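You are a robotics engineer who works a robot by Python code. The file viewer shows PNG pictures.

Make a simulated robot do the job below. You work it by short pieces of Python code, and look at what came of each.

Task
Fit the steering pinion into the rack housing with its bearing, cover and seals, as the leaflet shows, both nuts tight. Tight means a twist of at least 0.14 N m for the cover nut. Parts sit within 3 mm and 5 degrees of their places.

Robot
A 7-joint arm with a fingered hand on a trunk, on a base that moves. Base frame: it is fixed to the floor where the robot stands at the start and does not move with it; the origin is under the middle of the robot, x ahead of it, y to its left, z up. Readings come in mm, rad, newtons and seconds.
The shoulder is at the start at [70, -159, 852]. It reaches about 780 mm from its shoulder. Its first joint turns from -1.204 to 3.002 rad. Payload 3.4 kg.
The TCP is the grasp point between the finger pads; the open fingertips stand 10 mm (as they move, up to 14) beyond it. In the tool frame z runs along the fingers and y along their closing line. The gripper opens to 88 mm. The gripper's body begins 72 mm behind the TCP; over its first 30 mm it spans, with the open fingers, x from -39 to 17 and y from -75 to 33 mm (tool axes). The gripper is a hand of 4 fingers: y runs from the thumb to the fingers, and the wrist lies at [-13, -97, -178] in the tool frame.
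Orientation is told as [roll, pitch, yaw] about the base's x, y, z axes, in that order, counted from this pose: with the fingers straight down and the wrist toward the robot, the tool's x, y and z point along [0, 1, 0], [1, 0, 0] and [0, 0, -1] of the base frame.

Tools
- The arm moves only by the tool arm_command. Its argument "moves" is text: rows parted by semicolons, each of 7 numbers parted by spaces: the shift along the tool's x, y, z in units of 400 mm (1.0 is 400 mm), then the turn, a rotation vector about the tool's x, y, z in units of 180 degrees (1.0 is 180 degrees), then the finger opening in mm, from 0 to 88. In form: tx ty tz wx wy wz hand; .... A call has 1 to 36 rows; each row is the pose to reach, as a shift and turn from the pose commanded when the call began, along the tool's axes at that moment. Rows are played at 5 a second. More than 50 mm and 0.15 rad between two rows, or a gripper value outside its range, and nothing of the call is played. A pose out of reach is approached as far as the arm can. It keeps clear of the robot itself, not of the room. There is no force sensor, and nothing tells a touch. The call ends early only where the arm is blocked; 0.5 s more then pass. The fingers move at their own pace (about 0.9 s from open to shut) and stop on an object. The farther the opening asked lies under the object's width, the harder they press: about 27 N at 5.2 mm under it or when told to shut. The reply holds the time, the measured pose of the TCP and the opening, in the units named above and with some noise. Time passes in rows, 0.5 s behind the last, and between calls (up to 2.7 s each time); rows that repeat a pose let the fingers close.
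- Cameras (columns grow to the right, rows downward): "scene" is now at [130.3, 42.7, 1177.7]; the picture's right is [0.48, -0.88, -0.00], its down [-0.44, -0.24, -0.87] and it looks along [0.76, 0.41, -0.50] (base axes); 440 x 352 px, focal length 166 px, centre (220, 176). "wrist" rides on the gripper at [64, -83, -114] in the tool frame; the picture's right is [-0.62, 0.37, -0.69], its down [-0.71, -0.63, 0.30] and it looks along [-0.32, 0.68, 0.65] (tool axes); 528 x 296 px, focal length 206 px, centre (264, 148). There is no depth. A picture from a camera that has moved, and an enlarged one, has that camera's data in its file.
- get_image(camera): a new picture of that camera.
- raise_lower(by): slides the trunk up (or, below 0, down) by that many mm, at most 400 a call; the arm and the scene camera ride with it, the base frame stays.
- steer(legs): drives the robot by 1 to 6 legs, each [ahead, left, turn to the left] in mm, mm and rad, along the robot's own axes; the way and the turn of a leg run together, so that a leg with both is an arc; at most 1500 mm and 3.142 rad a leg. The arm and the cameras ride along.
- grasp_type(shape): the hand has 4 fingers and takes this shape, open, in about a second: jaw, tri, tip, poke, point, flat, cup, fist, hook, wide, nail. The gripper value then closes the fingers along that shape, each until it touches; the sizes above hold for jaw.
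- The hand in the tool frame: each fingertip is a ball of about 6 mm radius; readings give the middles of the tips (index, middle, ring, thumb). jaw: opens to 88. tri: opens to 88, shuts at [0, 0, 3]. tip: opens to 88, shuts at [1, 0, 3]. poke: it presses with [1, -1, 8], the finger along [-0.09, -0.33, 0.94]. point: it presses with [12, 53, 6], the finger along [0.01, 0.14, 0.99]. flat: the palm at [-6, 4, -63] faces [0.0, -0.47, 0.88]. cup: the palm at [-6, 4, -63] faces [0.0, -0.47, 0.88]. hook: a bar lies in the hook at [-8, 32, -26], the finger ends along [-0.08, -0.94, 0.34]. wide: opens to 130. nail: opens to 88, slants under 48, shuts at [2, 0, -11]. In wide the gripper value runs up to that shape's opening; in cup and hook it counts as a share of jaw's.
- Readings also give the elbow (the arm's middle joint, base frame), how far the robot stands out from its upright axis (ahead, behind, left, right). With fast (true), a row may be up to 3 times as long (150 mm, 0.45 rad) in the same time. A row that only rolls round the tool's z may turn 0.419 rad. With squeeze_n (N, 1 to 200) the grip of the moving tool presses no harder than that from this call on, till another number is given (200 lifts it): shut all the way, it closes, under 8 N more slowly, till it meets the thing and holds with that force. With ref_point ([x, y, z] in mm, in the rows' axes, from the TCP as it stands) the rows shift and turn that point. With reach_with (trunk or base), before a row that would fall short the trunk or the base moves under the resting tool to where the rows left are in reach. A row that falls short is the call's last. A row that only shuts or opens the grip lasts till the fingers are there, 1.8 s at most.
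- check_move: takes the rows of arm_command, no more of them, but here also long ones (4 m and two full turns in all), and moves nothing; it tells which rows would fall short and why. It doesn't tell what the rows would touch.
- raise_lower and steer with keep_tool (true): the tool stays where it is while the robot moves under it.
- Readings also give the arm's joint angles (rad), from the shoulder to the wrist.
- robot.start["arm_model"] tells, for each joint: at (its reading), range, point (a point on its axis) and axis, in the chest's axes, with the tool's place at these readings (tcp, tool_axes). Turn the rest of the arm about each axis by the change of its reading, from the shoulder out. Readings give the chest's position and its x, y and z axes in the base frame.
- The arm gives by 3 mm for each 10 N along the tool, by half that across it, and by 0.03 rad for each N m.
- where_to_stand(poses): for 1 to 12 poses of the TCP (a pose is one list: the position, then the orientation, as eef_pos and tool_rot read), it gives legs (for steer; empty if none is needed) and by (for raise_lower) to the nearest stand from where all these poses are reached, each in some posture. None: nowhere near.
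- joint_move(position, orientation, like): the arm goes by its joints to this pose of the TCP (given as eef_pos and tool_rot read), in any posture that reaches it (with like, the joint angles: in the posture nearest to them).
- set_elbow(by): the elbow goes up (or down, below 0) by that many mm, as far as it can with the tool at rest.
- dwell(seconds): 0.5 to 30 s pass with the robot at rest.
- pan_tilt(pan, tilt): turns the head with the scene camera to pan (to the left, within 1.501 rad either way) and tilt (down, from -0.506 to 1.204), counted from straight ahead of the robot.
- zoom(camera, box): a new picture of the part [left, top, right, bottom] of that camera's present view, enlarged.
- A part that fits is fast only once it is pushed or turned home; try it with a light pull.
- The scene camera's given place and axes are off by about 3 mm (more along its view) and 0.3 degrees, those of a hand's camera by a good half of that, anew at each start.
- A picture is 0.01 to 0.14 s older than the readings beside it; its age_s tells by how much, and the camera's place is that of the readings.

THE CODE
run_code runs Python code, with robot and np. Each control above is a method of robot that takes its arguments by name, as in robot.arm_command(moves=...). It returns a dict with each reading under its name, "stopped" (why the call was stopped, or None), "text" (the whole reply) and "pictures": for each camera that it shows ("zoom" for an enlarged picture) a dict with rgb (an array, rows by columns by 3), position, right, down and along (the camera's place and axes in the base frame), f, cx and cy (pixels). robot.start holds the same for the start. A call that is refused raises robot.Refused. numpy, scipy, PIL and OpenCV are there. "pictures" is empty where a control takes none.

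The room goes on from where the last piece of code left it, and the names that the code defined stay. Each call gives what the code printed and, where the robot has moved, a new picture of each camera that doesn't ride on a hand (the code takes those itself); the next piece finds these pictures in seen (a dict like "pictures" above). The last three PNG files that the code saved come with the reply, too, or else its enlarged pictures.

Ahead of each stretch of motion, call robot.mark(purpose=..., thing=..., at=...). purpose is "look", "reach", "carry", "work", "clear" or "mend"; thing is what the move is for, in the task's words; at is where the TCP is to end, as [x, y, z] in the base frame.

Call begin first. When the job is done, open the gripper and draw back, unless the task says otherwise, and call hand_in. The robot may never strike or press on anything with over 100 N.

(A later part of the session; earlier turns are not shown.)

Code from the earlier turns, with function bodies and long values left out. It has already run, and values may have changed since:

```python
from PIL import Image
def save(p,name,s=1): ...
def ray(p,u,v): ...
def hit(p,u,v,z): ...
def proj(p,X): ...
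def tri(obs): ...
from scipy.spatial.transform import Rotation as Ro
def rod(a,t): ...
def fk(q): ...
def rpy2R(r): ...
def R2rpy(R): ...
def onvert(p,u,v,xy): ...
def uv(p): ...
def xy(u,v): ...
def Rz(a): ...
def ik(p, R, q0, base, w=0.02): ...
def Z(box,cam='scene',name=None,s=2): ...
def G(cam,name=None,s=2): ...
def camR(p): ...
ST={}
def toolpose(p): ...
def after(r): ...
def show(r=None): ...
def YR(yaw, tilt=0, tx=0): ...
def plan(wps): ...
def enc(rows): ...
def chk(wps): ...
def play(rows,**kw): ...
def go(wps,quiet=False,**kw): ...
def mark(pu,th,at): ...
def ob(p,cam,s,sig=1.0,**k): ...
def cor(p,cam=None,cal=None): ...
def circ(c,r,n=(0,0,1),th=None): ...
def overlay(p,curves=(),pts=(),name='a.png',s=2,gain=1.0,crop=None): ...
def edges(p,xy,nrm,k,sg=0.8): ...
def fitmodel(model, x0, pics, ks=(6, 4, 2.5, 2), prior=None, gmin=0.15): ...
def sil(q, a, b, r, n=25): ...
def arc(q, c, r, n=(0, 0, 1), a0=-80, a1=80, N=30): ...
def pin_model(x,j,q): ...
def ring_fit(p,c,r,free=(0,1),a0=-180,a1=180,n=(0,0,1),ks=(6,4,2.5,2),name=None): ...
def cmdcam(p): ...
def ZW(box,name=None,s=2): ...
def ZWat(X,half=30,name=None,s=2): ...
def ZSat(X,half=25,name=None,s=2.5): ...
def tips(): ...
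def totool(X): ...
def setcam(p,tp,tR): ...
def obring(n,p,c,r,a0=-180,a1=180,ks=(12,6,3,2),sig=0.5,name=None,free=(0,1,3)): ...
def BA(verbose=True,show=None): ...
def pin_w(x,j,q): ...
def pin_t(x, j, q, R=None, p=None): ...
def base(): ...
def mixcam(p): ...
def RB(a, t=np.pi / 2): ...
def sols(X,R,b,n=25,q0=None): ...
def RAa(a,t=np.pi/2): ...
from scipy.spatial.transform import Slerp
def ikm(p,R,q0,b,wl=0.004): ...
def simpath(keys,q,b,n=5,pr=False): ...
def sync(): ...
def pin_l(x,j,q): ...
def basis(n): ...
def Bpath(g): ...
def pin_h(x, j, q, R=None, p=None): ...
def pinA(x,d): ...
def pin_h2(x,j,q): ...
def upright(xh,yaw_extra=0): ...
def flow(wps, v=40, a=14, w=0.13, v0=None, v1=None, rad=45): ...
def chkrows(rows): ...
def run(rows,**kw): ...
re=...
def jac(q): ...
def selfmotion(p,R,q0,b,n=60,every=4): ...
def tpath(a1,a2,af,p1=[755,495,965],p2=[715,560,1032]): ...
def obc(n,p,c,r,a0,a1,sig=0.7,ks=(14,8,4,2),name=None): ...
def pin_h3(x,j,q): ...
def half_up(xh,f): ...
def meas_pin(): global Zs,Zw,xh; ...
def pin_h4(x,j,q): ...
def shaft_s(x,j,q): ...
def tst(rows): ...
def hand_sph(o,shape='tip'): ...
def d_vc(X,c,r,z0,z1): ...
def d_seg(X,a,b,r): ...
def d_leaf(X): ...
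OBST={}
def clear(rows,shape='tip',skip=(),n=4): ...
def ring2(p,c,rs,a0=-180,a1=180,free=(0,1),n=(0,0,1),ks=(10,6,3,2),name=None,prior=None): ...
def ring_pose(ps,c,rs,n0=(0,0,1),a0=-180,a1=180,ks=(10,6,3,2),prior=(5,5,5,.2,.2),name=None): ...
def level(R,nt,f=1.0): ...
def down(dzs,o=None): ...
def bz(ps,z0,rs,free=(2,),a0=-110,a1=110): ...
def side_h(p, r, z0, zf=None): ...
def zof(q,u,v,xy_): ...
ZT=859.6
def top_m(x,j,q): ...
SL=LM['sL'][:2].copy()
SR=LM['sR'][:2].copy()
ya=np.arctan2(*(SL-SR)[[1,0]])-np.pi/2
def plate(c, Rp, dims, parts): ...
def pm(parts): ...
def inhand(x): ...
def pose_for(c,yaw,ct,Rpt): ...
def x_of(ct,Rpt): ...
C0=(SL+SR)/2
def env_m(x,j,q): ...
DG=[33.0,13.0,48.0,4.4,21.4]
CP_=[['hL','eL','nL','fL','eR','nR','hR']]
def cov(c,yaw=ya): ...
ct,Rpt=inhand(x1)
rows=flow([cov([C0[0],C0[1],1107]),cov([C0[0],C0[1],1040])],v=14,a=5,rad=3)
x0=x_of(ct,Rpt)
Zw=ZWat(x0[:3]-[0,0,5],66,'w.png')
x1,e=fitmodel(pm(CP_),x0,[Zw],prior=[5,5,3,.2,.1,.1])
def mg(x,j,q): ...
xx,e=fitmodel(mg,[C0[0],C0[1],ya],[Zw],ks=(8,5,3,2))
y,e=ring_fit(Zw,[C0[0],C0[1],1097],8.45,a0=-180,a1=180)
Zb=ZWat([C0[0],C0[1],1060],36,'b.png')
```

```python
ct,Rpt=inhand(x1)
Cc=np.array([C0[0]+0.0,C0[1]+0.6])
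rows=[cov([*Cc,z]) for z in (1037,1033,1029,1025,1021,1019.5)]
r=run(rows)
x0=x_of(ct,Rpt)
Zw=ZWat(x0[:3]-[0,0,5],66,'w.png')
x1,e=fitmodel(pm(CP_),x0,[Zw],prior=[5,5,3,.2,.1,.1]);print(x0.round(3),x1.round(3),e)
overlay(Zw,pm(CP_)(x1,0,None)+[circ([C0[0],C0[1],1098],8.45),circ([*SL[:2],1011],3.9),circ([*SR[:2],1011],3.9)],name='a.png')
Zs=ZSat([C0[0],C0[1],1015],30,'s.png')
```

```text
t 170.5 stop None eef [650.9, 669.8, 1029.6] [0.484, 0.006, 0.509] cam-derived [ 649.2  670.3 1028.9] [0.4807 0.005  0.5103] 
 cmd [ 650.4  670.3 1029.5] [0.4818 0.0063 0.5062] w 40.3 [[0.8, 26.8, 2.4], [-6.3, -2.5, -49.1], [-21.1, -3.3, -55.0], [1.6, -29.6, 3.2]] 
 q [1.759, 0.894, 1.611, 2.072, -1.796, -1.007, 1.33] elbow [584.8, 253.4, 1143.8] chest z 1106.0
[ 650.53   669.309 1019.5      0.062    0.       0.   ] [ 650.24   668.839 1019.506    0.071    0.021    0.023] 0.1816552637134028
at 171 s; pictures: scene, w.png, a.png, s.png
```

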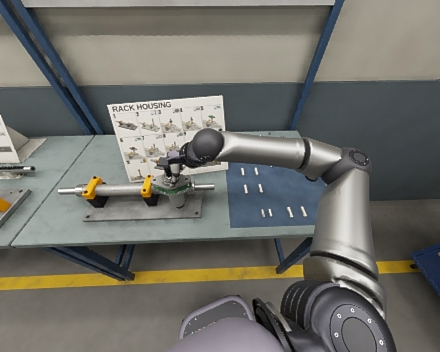

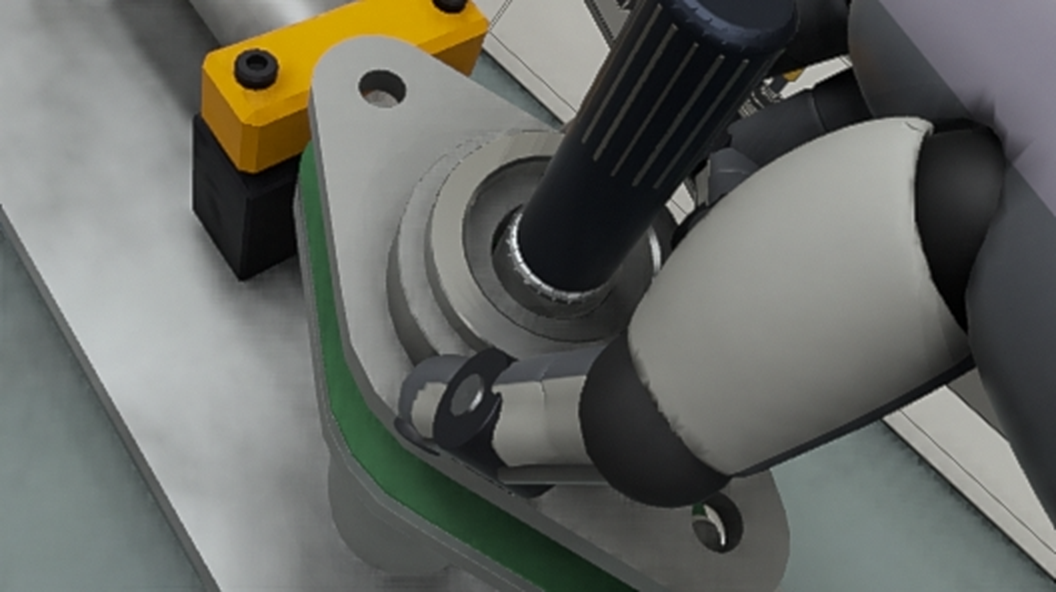

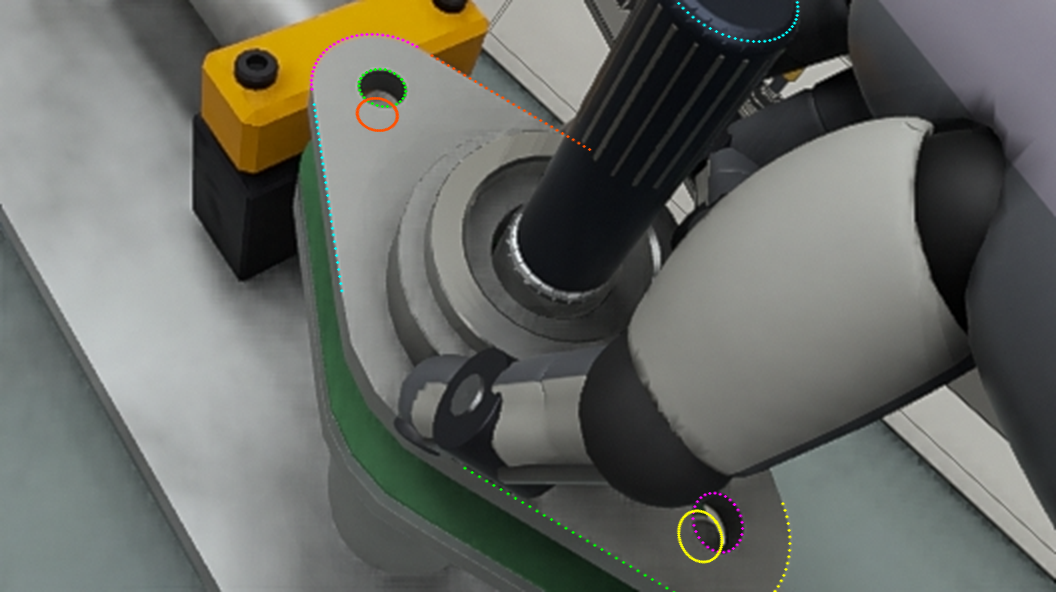

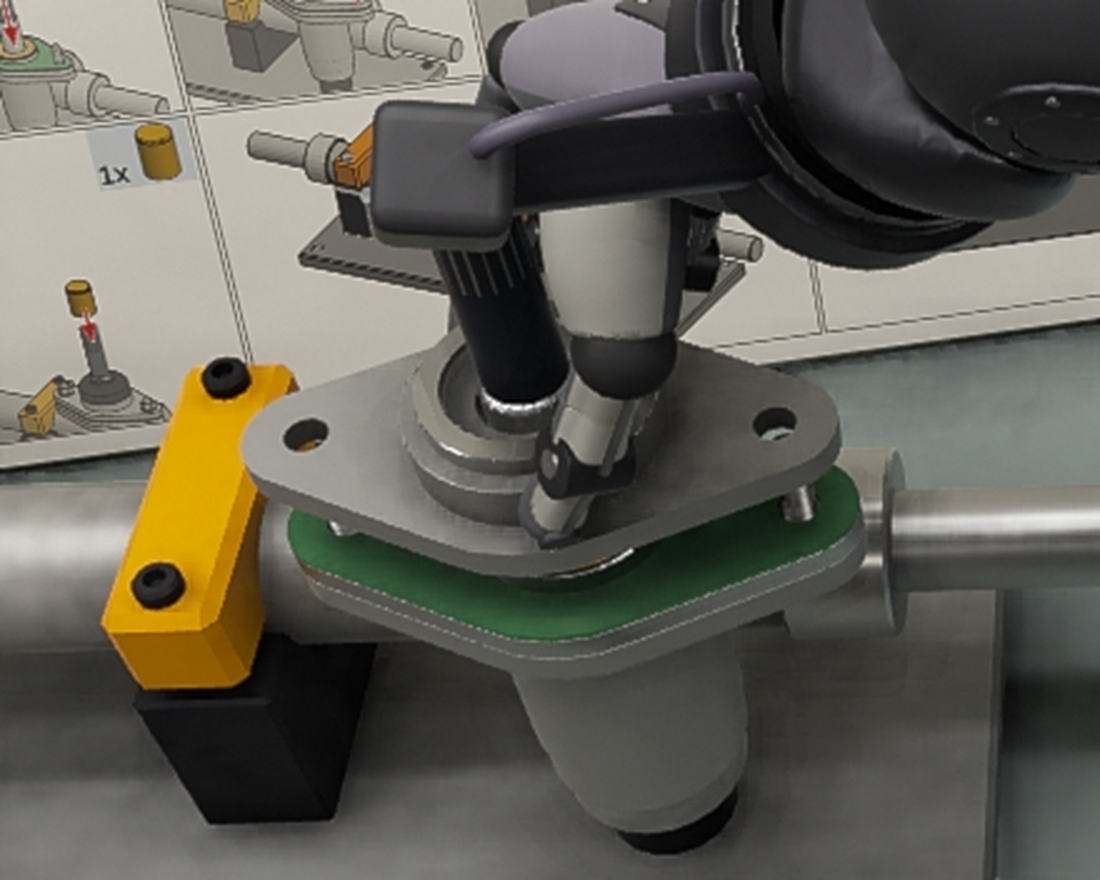

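```python
Rp=Ro.from_euler('xyz',[x1[4],x1[5],x1[3]]).as_matrix()
hL=x1[:3]+Rp@[0,48,0];hR=x1[:3]+Rp@[0,-48,0];print(hL,hR,SL,SR)
ims=[]
for h,S in ((hL,SL),(hR,SR)):
    Zb=ZWat(h,25)
    ims.append(overlay(Zb,[circ(h,4.4)[::3],circ(h-[0,0,7],4.4)[::3],circ([h[0],h[1],1011],3.3)[::3]],name=None,gain=1.5,s=3,crop=(500,200,1100,700)))
    print(proj(cor(Zb),h))
Image.fromarray(np.hstack(ims)).save('a.png')
```

```text
[ 646.87800552  716.71100833 1020.49525186] [ 653.60128672  620.9671561  1018.5173109 ] [647.51758715 716.91315393] [653.54152248 620.50386854]
[263.94430685 148.20304679]
[264.0212003  148.08720326]
at 171 s; pictures: a.png
```

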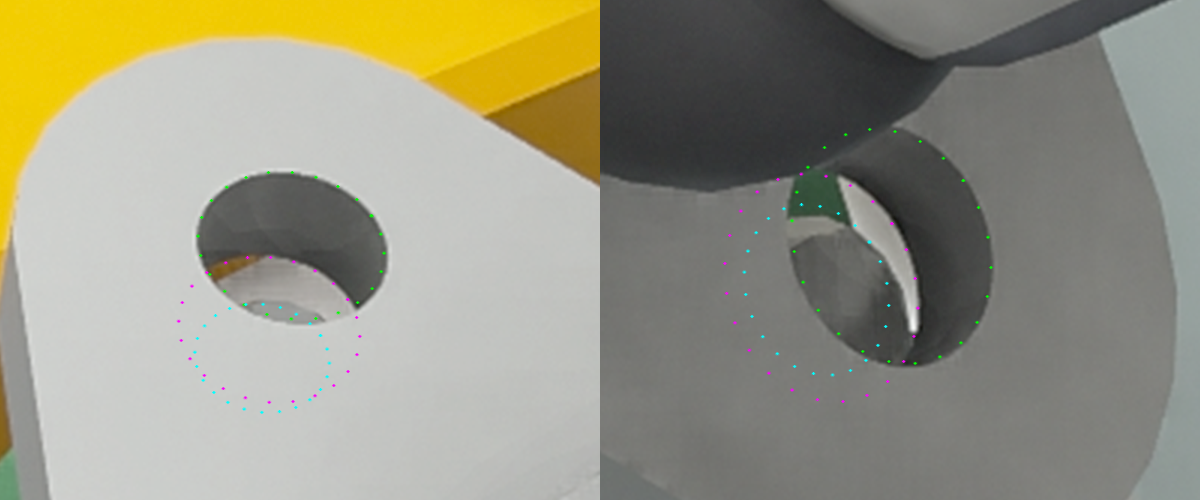

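```python
ct,Rpt=inhand(x1)
Cc=np.array([650.3,668.7])
rows=[cov([*Cc,z],0.059) for z in (1019,1017,1014,1010,1006,1002,999,997,995.5)]
r=run(rows)
x0=x_of(ct,Rpt)
Zw=ZWat(x0[:3]-[0,0,5],66,'w.png')
x1,e=fitmodel(pm(CP_),x0,[Zw],prior=[5,5,3,.2,.1,.1]);print(x0.round(3),x1.round(3),e)
overlay(Zw,pm(CP_)(x1,0,None)+[circ([*SL[:2],1011],3.9),circ([*SR[:2],1011],3.9)],name='a.png')
Zs=ZSat([C0[0],C0[1],1005],28,'s.png')
```

```text
t 173.0 stop None eef [648.2, 671.5, 1010.0] [0.454, -0.009, 0.496] cam-derived [ 647.6  670.6 1009.3] [ 0.4526 -0.0086  0.4965] 
 cmd [ 650.2  670.3 1005.5] [ 0.4535 -0.0056  0.4948] w 33.7 [[-0.4, 24.4, 2.8], [-6.3, -2.5, -49.1], [-21.2, -3.2, -55.9], [3.8, -24.7, 1.8]] 
 q [1.714, 0.89, 1.6, 2.103, -1.895, -1.012, 1.379] elbow [583.7, 254.1, 1136.0] chest z 1108.5
[650.3   668.7   995.5     0.059  -0.      0.   ] [651.937 666.794 993.792   0.072   0.004   0.013] 0.16973653232492253
at 173 s; pictures: scene, w.png, a.png, s.png
```

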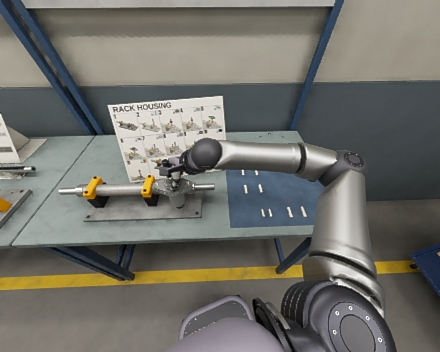

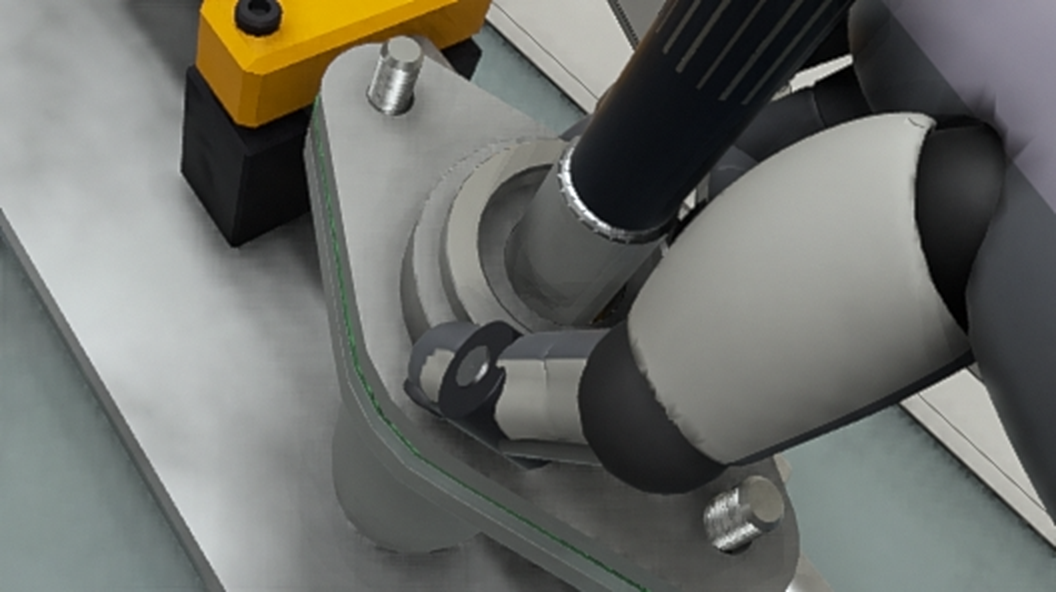

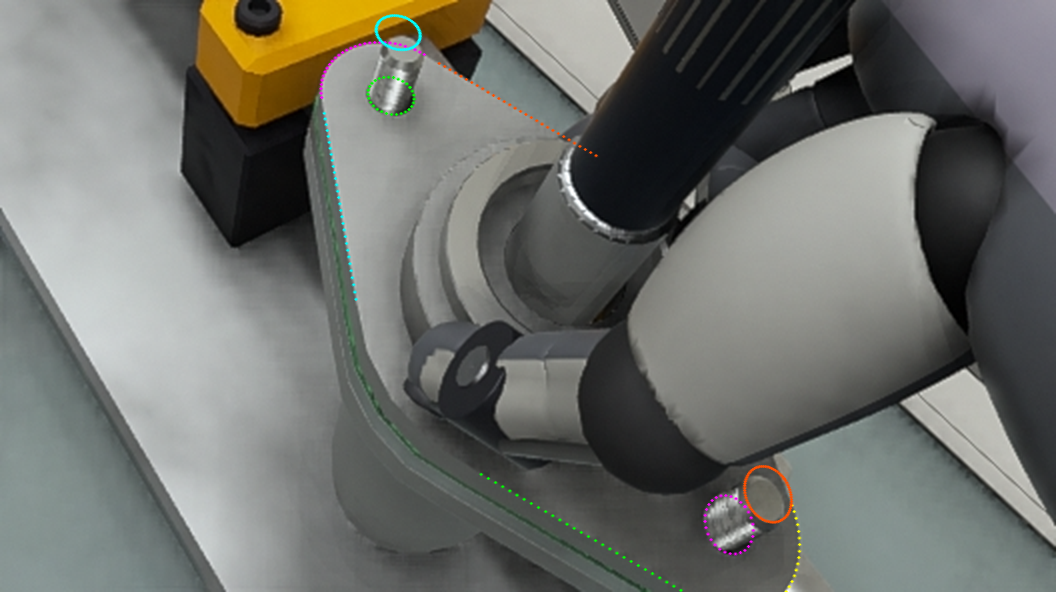

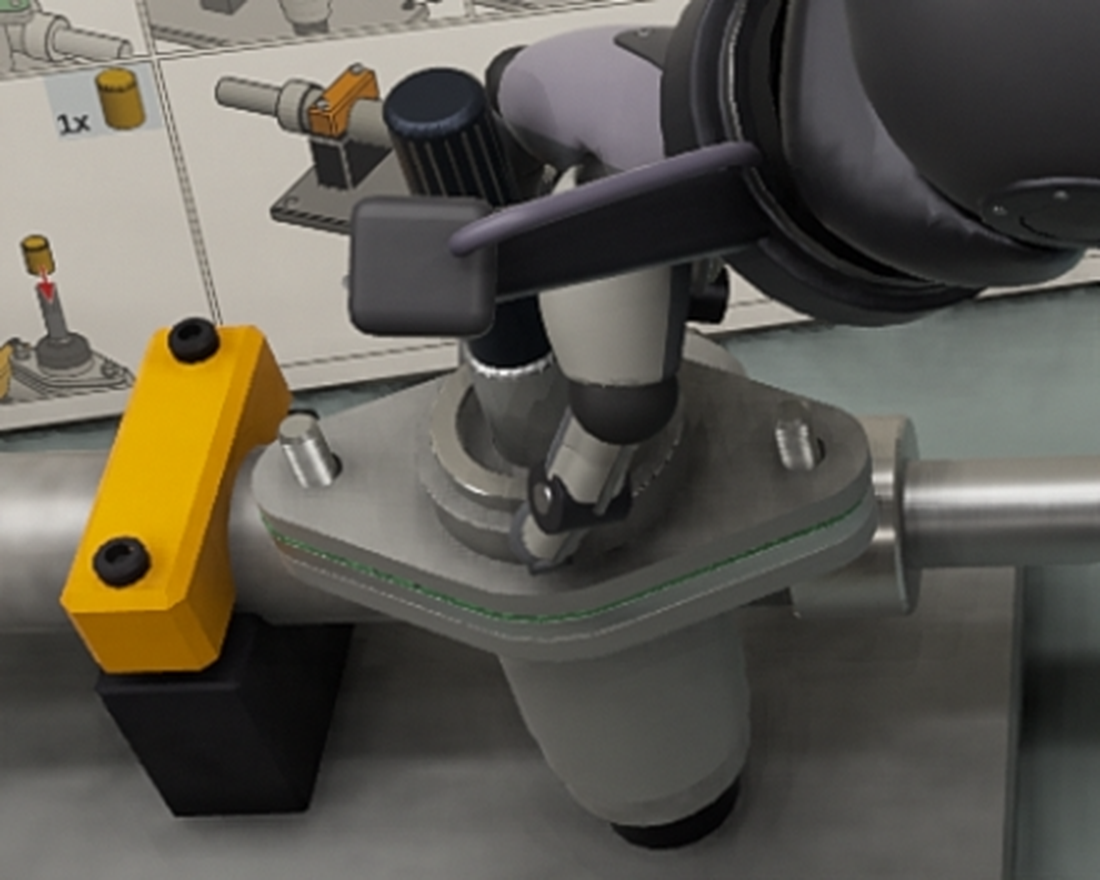

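```python
qn=np.array(ST['r']['joint angles'])
def yawrange(P,b,y0,q0,tilt=0,step=0.15,lim=3.5):
    q,e1,e2,_=ikm(P,YR(y0,tilt),q0,b)
    q,e1,e2,_=ikm(P,YR(y0,tilt),q,b)
    if e1+100*e2>3: return None
    out=[]
    for sg in(-1,1):
        qq=q.copy();y=y0
        while abs(y-y0)<lim:
            q2,e1,e2,_=ikm(P,YR(y+sg*step,tilt),qq,b)
            if e1+100*e2>3 or np.abs(q2-qq).max()>0.6: break
            y+=sg*step;qq=q2
        out.append(round(y,2))
    return out
W1=np.array([1106.4,308.5]);W2=np.array([1101,191.]);N1=np.array([871.8,290.9]);N2=np.array([1128,258.]);CAP=np.array([1070,540.])
import time;t0=time.time()
for (x,y,h,z) in [(330,430,0.385,1104),(330,430,0.6,1104),(340,400,0.385,1104),(340,400,0.385,1200),(330,430,0.385,1000),(330,480,0.385,1104)]:
    b=(x,y,h,z);print(b,uv([x,y]).round(),(np.array([x,y])+Rz(h)[:2,:2]@[70,-159]).round())
    print('  SL',yawrange([*SL[:2],1000],b,1.0,qn),'SR',yawrange([*SR[:2],1000],b,1.0,qn),end=' ')
    for nm,P in (('w1',W1),('w2',W2),('n2',N2),('n1',N1)):
        print(nm,yawrange([*P,855],b,0.0,qn,lim=1.6,step=.2),end=' ')
    print('cap',yawrange([*CAP,880],b,0.3,qn,lim=1.6,step=.2),time.time()-t0)
```

```text
(330, 430, 0.385, 1104) [-214.  394.] [455. 309.]
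  SL [-1.4, 4.15] SR [-1.85, 4.6] w1 [-0.6, 0.4] w2 [-0.8, 0.2] n2 None n1 [-1.8, 1.8] cap [-0.3, 0.7] 8.895827054977417
(330, 430, 0.6, 1104) [-214.  394.] [478. 338.]
  SL [-1.7, 4.6] SR [-2.15, 4.6] w1 [-1.0, 0.6] w2 [-1.0, 0.4] n2 [-0.6, 0.2] n1 [-1.8, 1.8] cap [-0.7, 1.1] 19.16387701034546
(340, 400, 0.385, 1104) [-206.  363.] [465. 279.]
  SL [-0.8, 3.7] SR [-1.7, 4.6] w1 [-0.8, 0.6] w2 [-1.0, 0.4] n2 [-0.4, 0.2] n1 [-1.8, 1.8] cap [-0.1, 0.7] 27.107412815093994
(340, 400, 0.385, 1200) [-206.  363.] [465. 279.]
  SL [-0.8, 3.7] SR [-1.4, 4.6] w1 [-0.4, 0.2] w2 [-0.6, 0.0] n2 None n1 [-1.8, 1.8] cap None 35.765291690826416
(330, 430, 0.385, 1000) [-214.  394.] [455. 309.]
  SL [-0.95, 3.4] SR [-2.0, 4.3] w1 [-0.6, 0.4] w2 [-0.8, 0.2] n2 None n1 [-1.8, 1.8] cap [-0.3, 0.7] 43.714627504348755
(330, 480, 0.385, 1104) [-211.  444.] [455. 359.]
  SL [-1.55, 4.6] SR [-2.15, 4.6] w1 [-0.6, 0.2] w2 None n2 None n1 [-1.8, 1.8] cap [-0.5, 0.9] 52.296753883361816
at 173 s; pictures: none, as the robot has not moved
```

```python
OBST.pop('cover',None)
p0=ST['p'].copy();R0_=ST['R'].copy();tz=R0_[:,2]
pe=np.array([690,555,1135.])
rows=[(p0+[-1,0,4],R0_,52),(p0+[-1,0,6],R0_,56)]
sv=dict(ST);ST['p'],ST['o']=rows[-1][0],56
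rows+=flow([(p0+[0,-3,30],R0_,56),(p0+[0,0,10]-tz*95,R0_,56),(pe,YR(0.35,0.2),56)],v=36,a=10,rad=25)
ST.update(sv)
print(chkrows(rows),clear(rows))
mark('clear','cover',pe)
r=run(rows)
Zs=ZSat([C0[0],C0[1],1005],24,'s.png')
Zl=Z([150,125,225,185],'scene','l.png',2.5)
```

```text
10 every row is in reach
True [(-0.4, 'shaft', 'mid', 1), (10.7, 'flange', 'ttip', 0), (17.2, 'studs', 'ring', 0), (47.1, 'rack', 'itip', 0)]
t 175.4 stop None eef [689.5, 556.2, 1132.9] [0.197, 0.002, 0.35] cam-derived [ 688.   555.5 1134.6] [0.1994 0.0028 0.3494] 
 cmd [ 690.  555. 1135.] [ 0.2  -0.    0.35] w 57.7 [[0.1, 33.6, 3.4], [-6.9, -3.3, -38.8], [-20.1, -5.8, -46.6], [0.5, -35.4, 2.7]] 
 q [2.061, 1.011, 1.674, 1.965, -1.587, -1.457, 1.091] elbow [552.1, 217.0, 1192.2] chest z 1106.3
at 175 s; pictures: scene, s.png, l.png
```

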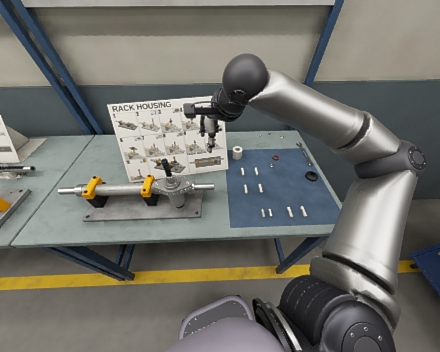

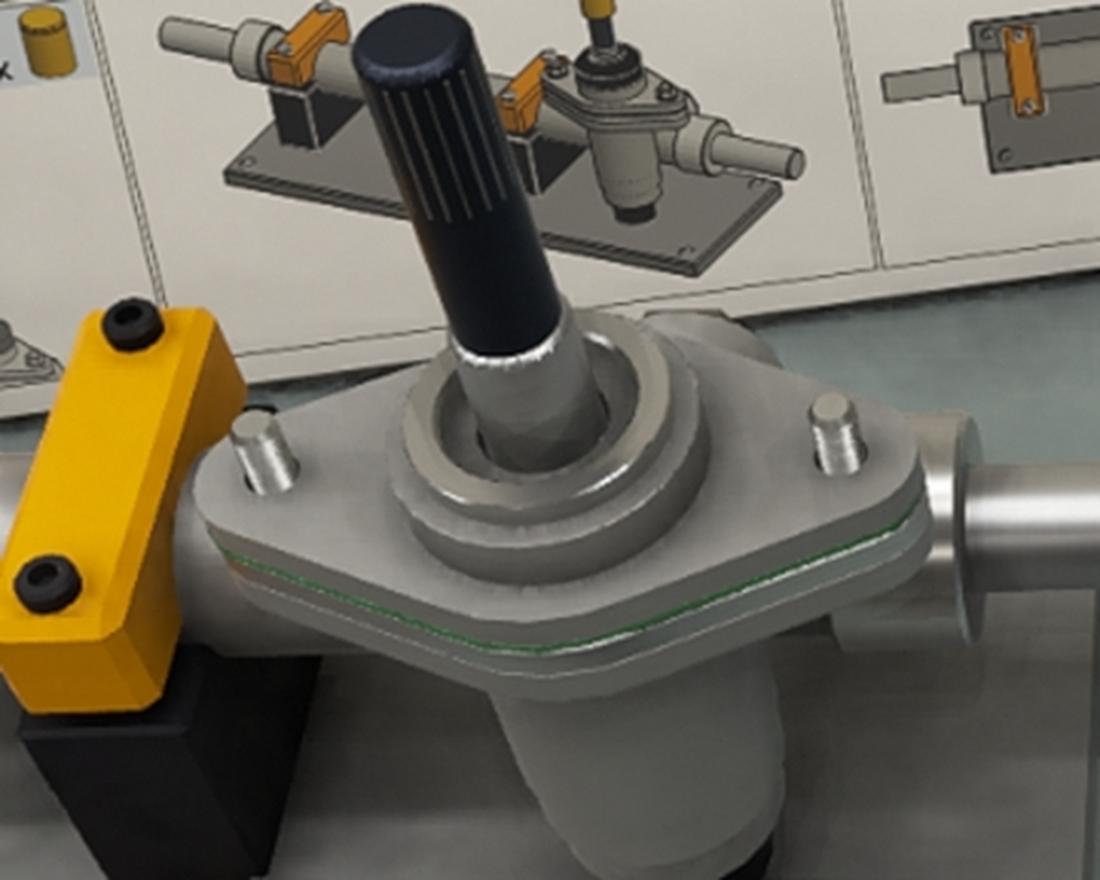

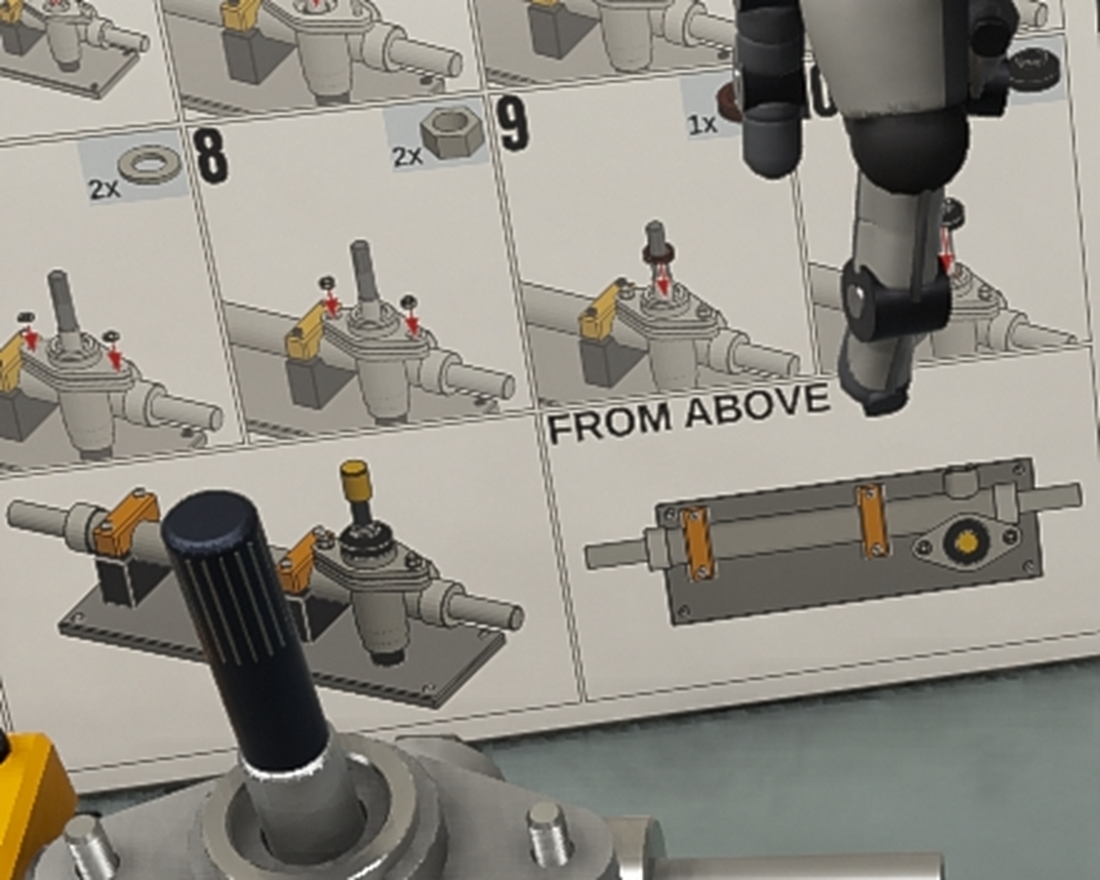

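```python
FAR0=Z([250,122,300,162],'scene','f.png',2.5)
bn=base();print(bn)
def emu(b,poses):
    # poses as seen from stand b, replayed from the present stand
    bn=base();Rr=Rz(bn[2]-b[2]);out=[]
    for p,R in poses:
        d=np.array(p,float)-[b[0],b[1],0];out.append((Rr@d+[bn[0],bn[1],0],Rr@R,40))
    return out
def interp(keys,n=4):
    out=[]
    for (p0,R0),(p1,R1) in zip(keys[:-1],keys[1:]):
        sl=Slerp([0,1],Ro.from_matrix([R0,R1]))
        for f in np.linspace(0,1,n+1)[1:]: out.append((np.array(p0)*(1-f)+np.array(p1)*f,sl(f).as_matrix()))
    return out
b=(330,415,0.65,1106)
for nm,P,yw in (('w1',W1,0.3),('w2',W2,0.1),('n2',N2,0.2),('n2',N2,-0.5),('cap',CAP,0.5)):
    print(nm,tst(emu(b,[([900,380,1050],YR(0.4)),([*P,930],YR(yw)),([*P,854],YR(yw))])))
for yl in (2.4,3.0,3.5,4.0,4.4):
    ks=[([900,380,1050],YR(0.4)),([720,600,1130],YR(1.5))]+[([*SL[:2],1050],YR(2.4)),([*SL[:2],997],YR(2.4))]+[([*SL[:2],997],YR(y)) for y in np.linspace(2.4,yl,5)[1:]]
    print('SL',yl,tst(emu(b,ks)))
for yl in (-1,1.3):
    ks=[([900,380,1050],YR(0.4)),([*SR[:2],1050],YR(0.3)),([*SR[:2],997],YR(0.3))]+[([*SR[:2],997],YR(y)) for y in np.linspace(0.3,yl,5)[1:]]
    print('SR',yl,tst(emu(b,ks)))
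```

```text
(207.3, 485.9, np.float64(0.38212188459224383), 1106.3)
w1 every row is in reach
w2 every row is in reach
n2 every row is in reach
n2 every row is in reach
cap every row is in reach
SL 2.4 every row is in reach
SL 3.0 every row is in reach
SL 3.5 every row is in reach
SL 4.0 would fall short: row 8 (row 8: the arm would meet the robot's body; short by 1.0 mm and 0.75 rad; another posture of the arm reaches the la
SL 4.4 would fall short: row 7.. (row 7: the arm would meet the robot's body; short by 0.0 mm and 0.838 rad; another posture of the arm reaches the
SR -1 every row is in reach
SR 1.3 every row is in reach
at 175 s; pictures: scene, f.png
```

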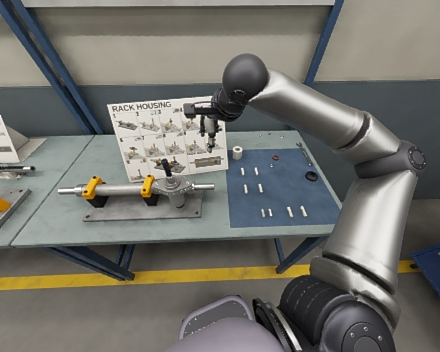

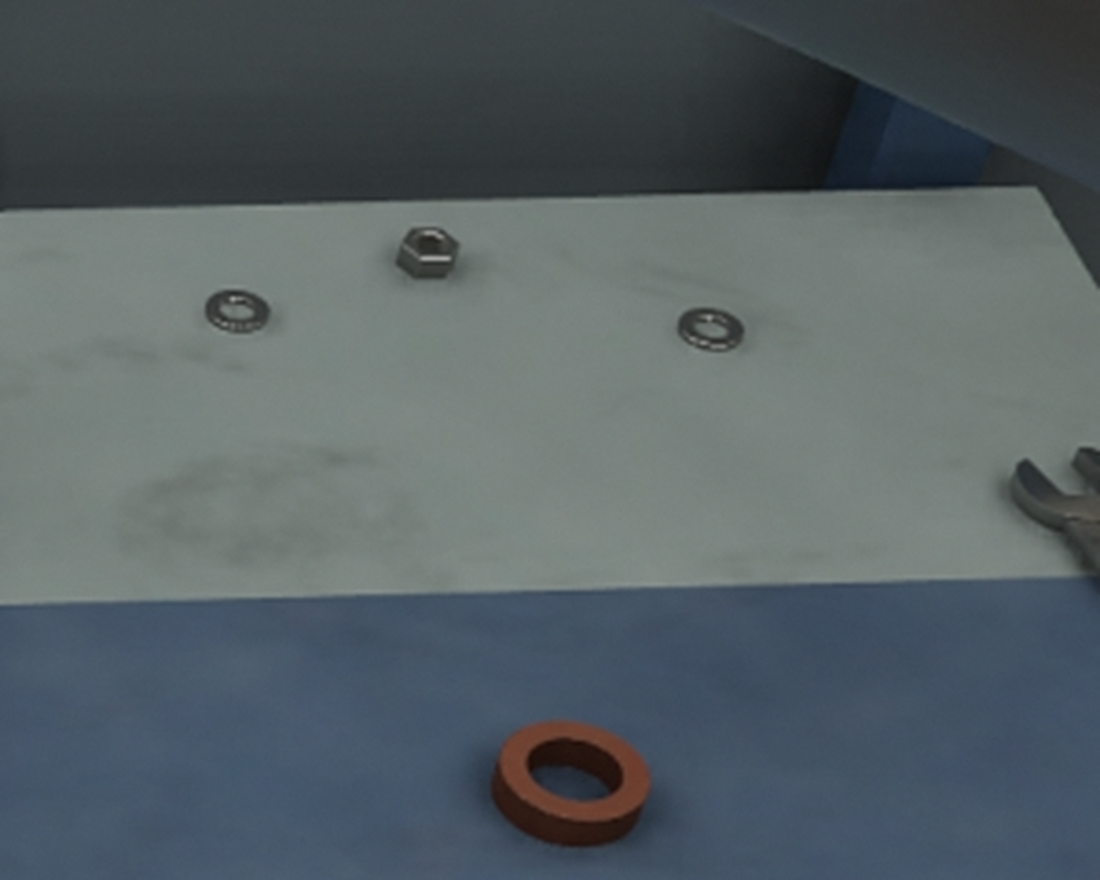

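```python
def emu(b,poses):
    bn=base();Rr=Rz(bn[2]-b[2]);out=[]
    for p,R in poses:
        d=np.array(p,float)-[b[0],b[1],b[3]];out.append((Rr@d+[bn[0],bn[1],bn[3]],Rr@R,40))
    return out
ys=np.arange(2.4,4.7,0.2)
for b in [(330,415,0.65,1106),(330,415,0.85,1106),(330,415,0.45,1106),(330,415,0.65,1200),(330,415,0.65,1000),(325,470,0.8,1106),(335,360,0.65,1106),(335,360,0.45,1106)]:
    ks=[([900,380,1050],YR(0.4)),([720,600,1130],YR(1.5)),([*SL[:2],1050],YR(2.4))]+[([*SL[:2],997],YR(y)) for y in ys]
    t=tst(emu(b,ks));m=re.search(r'row (\d+)',t)
    print(b,ys[int(m.group(1))-4].round(1) if m else 'all',t[18:110], '| n2',tst(emu(b,[([900,380,1050],YR(0.4)),([*N2,930],YR(0.3)),([*N2,854],YR(0.3))]))[:20])
for sh,z in (('tip',1006),('nail',996)):
  for o in (13,24):
    print(sh,o,[(int(round(np.degrees(y-0.063))),clear([(np.array([*SR[:2],z]),YR(y),o)],sh,skip=[k for k in OBST if k!='shaft'])[0][0::2]) for y in 0.063+np.radians(np.arange(-90,110,15))])
```

```text
(330, 415, 0.65, 1106) 3.8 row 11.. (row 11: the arm would meet the robot's body; short by 0.0 mm and 0.96 rad; another | n2 every row is in reac
(330, 415, 0.85, 1106) 4.0 row 12.. (row 12: the arm would meet the robot's body; short by 1.0 mm and 0.489 rad; anothe | n2 every row is in reac
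(330, 415, 0.45, 1106) 3.6 row 10.. (row 10: the arm would meet the robot's body; short by 1.0 mm and 1.361 rad; the la | n2 would fall short: ro
(330, 415, 0.65, 1200) 3.8 row 11.. (row 11: the arm would meet the robot's body; short by 1.0 mm and 1.082 rad; anothe | n2 would fall short: ro
(330, 415, 0.65, 1000) 3.8 row 11.. (row 11: the arm would meet the robot's body; short by 1.0 mm and 0.855 rad; the la | n2 would fall short: ro
(325, 470, 0.8, 1106) 4.0 row 12.. (row 12: the arm would meet the robot's body; short by 1.0 mm and 0.332 rad; anothe | n2 would fall short: ro
(335, 360, 0.65, 1106) 3.8 row 11.. (row 11: the arm would meet the robot's body; short by 0.0 mm and 1.047 rad; the la | n2 every row is in reac
(335, 360, 0.45, 1106) 3.4 row 9.. (row 9: the arm would meet the robot's body; short by 1.0 mm and 0.07 rad; no clear  | n2 would fall short: ro
tip 13 [(-90, (-21.3, 'palm')), (-75, (-13.4, 'palm')), (-60, (-1.7, 'palm')), (-45, (9.8, 'palm')), (-30, (16.9, 'palm')), (-15, (20.7, 'palm')), (0, (24.6, 'palm')), (15, (21.0, 'palm')), (30, (17.0, 'iprox')), (45, (10.8, 'iprox')), (60, (6.4, 'iprox')), (75, (5.2, 'iprox')), (90, (3.9, 'iprox')), (105, (3.3, 'midp'))]
tip 24 [(-90, (-21.3, 'palm')), (-75, (-13.4, 'palm')), (-60, (-1.7, 'palm')), (-45, (9.8, 'palm')), (-30, (16.9, 'palm')), (-15, (20.7, 'palm')), (0, (24.6, 'palm')), (15, (21.0, 'palm')), (30, (17.0, 'iprox')), (45, (10.8, 'iprox')), (60, (6.4, 'iprox')), (75, (0.7, 'iprox')), (90, (-1.6, 'iprox')), (105, (2.0, 'iprox'))]
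nail 13 [(-90, (-21.3, 'palm')), (-75, (-13.4, 'palm')), (-60, (-3.5, 'wrist')), (-45, (7.0, 'wrist')), (-30, (16.9, 'palm')), (-15, (20.7, 'palm')), (0, (24.6, 'palm')), (15, (21.0, 'palm')), (30, (17.0, 'iprox')), (45, (10.8, 'iprox')), (60, (6.4, 'iprox')), (75, (4.5, 'iprox')), (90, (3.9, 'iprox')), (105, (3.3, 'midp'))]
nail 24 [(-90, (-21.3, 'palm')), (-75, (-13.4, 'palm')), (-60, (-3.5, 'wrist')), (-45, (7.0, 'wrist')), (-30, (16.9, 'palm')), (-15, (20.7, 'palm')), (0, (24.6, 'palm')), (15, (21.0, 'palm')), (30, (17.0, 'iprox')), (45, (10.8, 'iprox')), (60, (5.9, 'iprox')), (75, (0.7, 'iprox')), (90, (-1.6, 'iprox')), (105, (2.0, 'iprox'))]
at 175 s; pictures: scene
```

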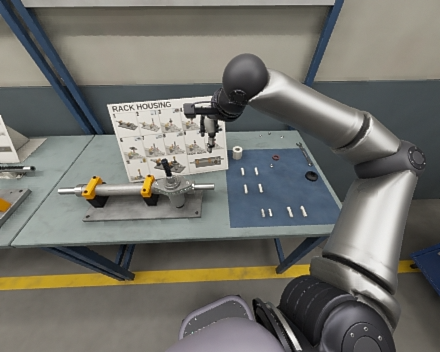

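```python
bn=base();tgt=np.array([327,412,0.70])
th=tgt[2]-bn[2];D=Rz(-bn[2])[:2,:2]@(tgt[:2]-np.array(bn[:2]));v=Rz(-th/2)[:2,:2]@D/(np.sin(th/2)/(th/2))
print(v,th,uv(tgt[:2]))
mark('reach','washer',[*W1,855])
r=robot.steer(legs=[[float(v[0]),float(v[1]),float(th)]]);after(r);sync();show(r);print(r['text'])
```

```text
[  64.8130389 -125.523113 ] 0.3178781154077561 [-218.29329772  376.14363769]
t 177.6 stop None eef [763.8, 625.8, 1133.2] [0.201, 0.003, 0.662] cam-derived [ 762.3  625.8 1134.1] [0.199  0.0014 0.6635] 
 cmd [ 763.1  625.8 1133.6] [0.2    0.0022 0.6627] w 57.7 [[0.1, 33.6, 3.4], [-6.9, -3.3, -38.8], [-20.1, -5.8, -46.6], [0.5, -35.4, 2.7]] 
 q [2.061, 1.012, 1.674, 1.965, -1.587, -1.457, 1.091] elbow [739.2, 260.4, 1188.8] chest z 1106.6
t: 177.6
eef_pos: [763.8, 625.8, 1133.2]
tool_rot: [0.201, 0.003, 0.662]
gripper_width: 57.7
shape: tip
fingertips: [[0.1, 33.6, 3.4], [-6.9, -3.3, -38.8], [-20.1, -5.8, -46.6], [0.5, -35.4, 2.7]]
joint angles: [2.061, 1.012, 1.674, 1.965, -1.587, -1.457, 1.091]
elbow: [739.2, 260.4, 1188.8]
trunk travel left (down, up): [-729.0, 111.0]
robot x, y, heading: [322.7, 413.0, 0.692]
stands out: [522.0, 247.0, 263.0, 449.0]
chest position: [325.9, 411.1, 1106.6]
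chest axes: [[0.768, 0.6404, -0.0005], [-0.6404, 0.768, 0.0015], [0.0014, -0.0008, 1.0]]
head pan, tilt: [-0.351, 0.85]
at 178 s; pictures: scene
```

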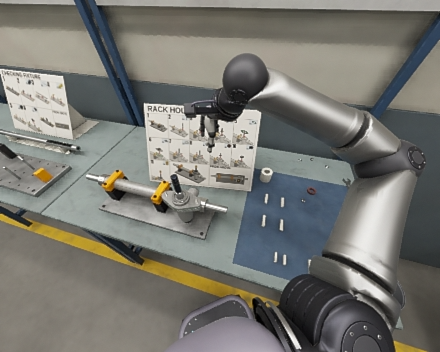

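```python
FAR1=Z([288,142,338,182],'scene','f.png',2.5)
Zs=ZSat([C0[0],C0[1],1005],26,'s.png')
overlay(FAR1,[circ([*W1,ZT+1.6],8),circ([*W2,ZT+1.6],8),circ([*N2,ZT+6.5],7)],name='f.png',s=2.5)
overlay(Zs,[circ([*SL[:2],1011],3.9),circ([*SR[:2],1011],3.9),circ([*C0,1098],8.45),circ([*C0,1012.5],20.5)],name='s.png',s=2.5)
for P in (FAR0,):
    for nm,u,v,z in (('w1',237,308,1.6),('w2',711,326,1.6),('n2',428,242,6.5),('seal',573,771,7)):
        print(nm,hit(cor(P),u/2.5,v/2.5,ZT+z).round(1))
```

```text
w1 [1105.1  309.1  861.2]
w2 [1100.5  192.5  861.2]
n2 [1127.5  259.   866.1]
seal [929.1 260.8 866.6]
at 178 s; pictures: f.png, s.png
```

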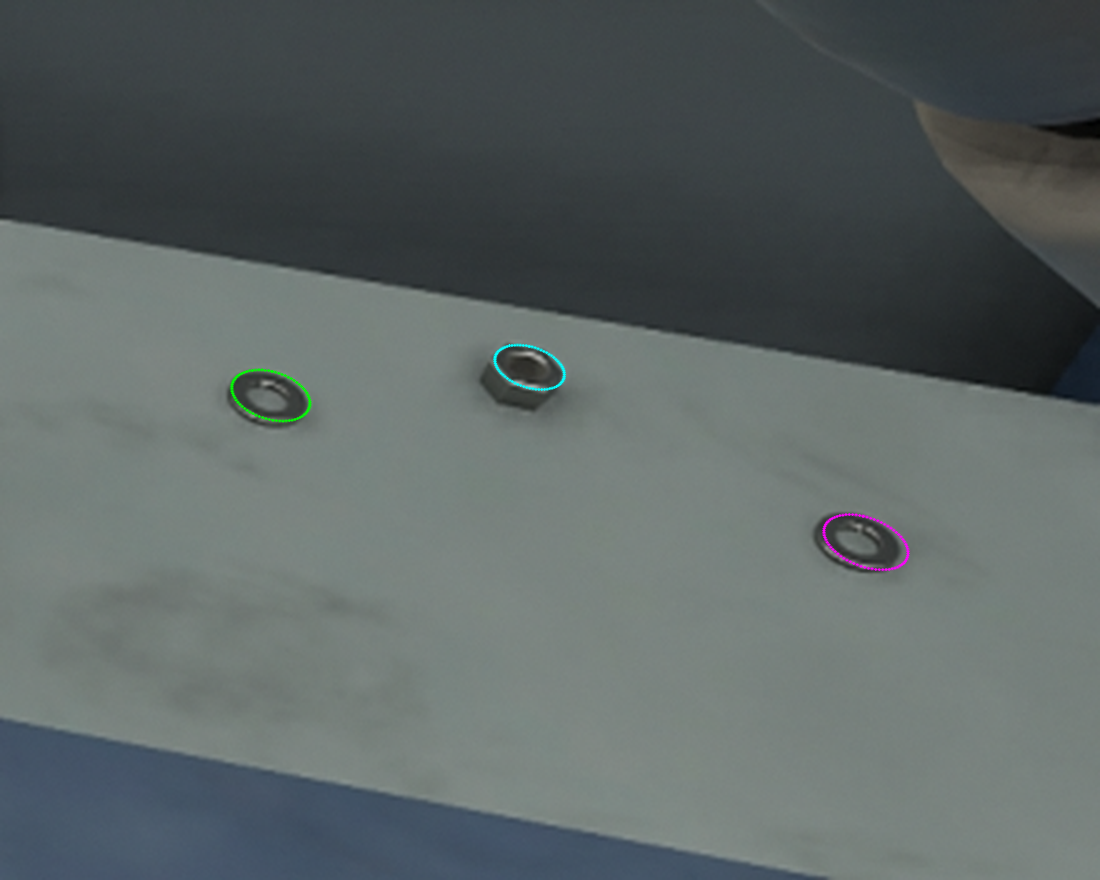

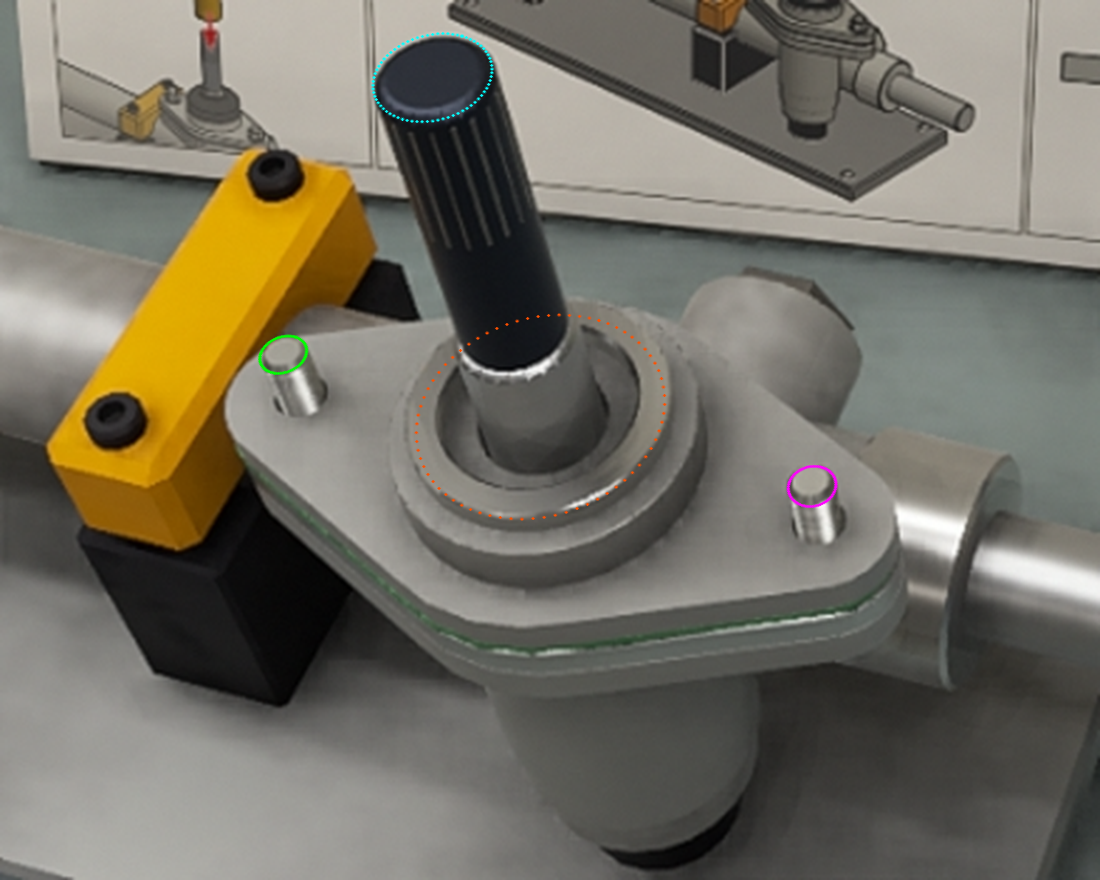

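```python
for nm,a,b in (('w1',(237,308),(269,397)),('w2',(711,326),(859,541)),('n2',(428,242),(527,368))):
    print(nm,hit(cor(FAR1),b[0]/2.5,b[1]/2.5,ZT+1.6 if nm!='n2' else ZT+6.5).round(1))
W1=np.array([1105.5,309.]);W2=np.array([1100.6,192.5]);N2=np.array([1127.6,258.7])
NP=np.array([1.5,-0.5,-4.8])
def at(X,R,pt=NP): return np.array(X,float)-R@pt
Rw=YR(0.35)
mark('reach','washer',at([*W1,ZT],Rw))
r=robot.grasp_type(shape='nail');after(r);ST['o']=r['gripper_width'];print(r['gripper_width'],r['fingertips'])
rows=flow([([850,450,1090],YR(0.5),50),(at([1060,320,965],Rw),Rw,26),(at([*W1,ZT+45],Rw),Rw,26),(at([*W1,ZT+16],Rw),Rw,26)],v=44,a=12,rad=60)
print(chkrows(rows),clear(rows,'nail'))
```

```text
w1 [1105.7  308.8  861.2]
w2 [1100.8  192.3  861.2]
n2 [1127.5  258.5  866.1]
84.0 [[0.5, 47.9, 1.2], [-6.9, -3.3, -38.8], [-20.1, -5.8, -46.6], [-0.7, -51.2, 0.9]]
17 every row is in reach
True [(2.7, 'table', 'itip', 16), (72.6, 'leaflet', 'iprox', 7), (104.1, 'shaft', 'ttip', 0), (111.9, 'holder', 'cam', 16)]
at 179 s; pictures: scene
```

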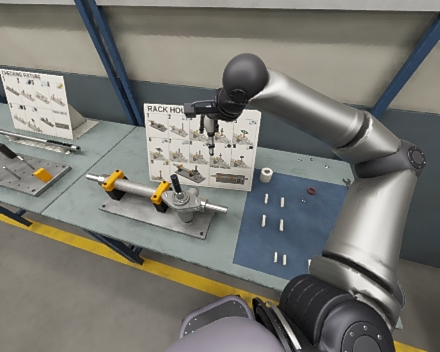

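```python
r=run(rows)
Zw=ZWat([*W1,ZT+6],25,'w.png')
y,e=ring2(Zw,[*W1,ZT+1.6],[(8,0),(4.2,0)],name='a.png');print(y,e,tips())
pw=ST['w'];save(pw,'b.png',2)
```

```text
t 182.5 stop None eef [1106.3, 307.6, 870.1] [0.001, -0.001, 0.349] cam-derived [1105.7  307.6  871.2] [ 0.0021 -0.0022  0.3487] 
 cmd [1106.5  307.8  870.8] [0.   0.   0.35] w 25.2 [[2.1, 18.2, -10.3], [-6.9, -3.3, -38.8], [-21.1, -5.0, -45.9], [0.7, -20.3, -11.3]] 
 q [1.616, 1.241, 1.253, 0.84, -1.304, -0.733, -0.115] elbow [731.9, 212.7, 1101.1] chest z 1103.0
[1105.72629939  308.47918103  861.2       ] 0.29158289085576394 [[1122.86053105  315.97581263  881.1       ]
 [1105.75009799  300.14915535  909.6       ]
 [1109.02231324  286.22713656  916.7       ]
 [1087.17473853  301.45912524  882.1       ]]
at 182 s; pictures: scene, w.png, a.png, b.png
```

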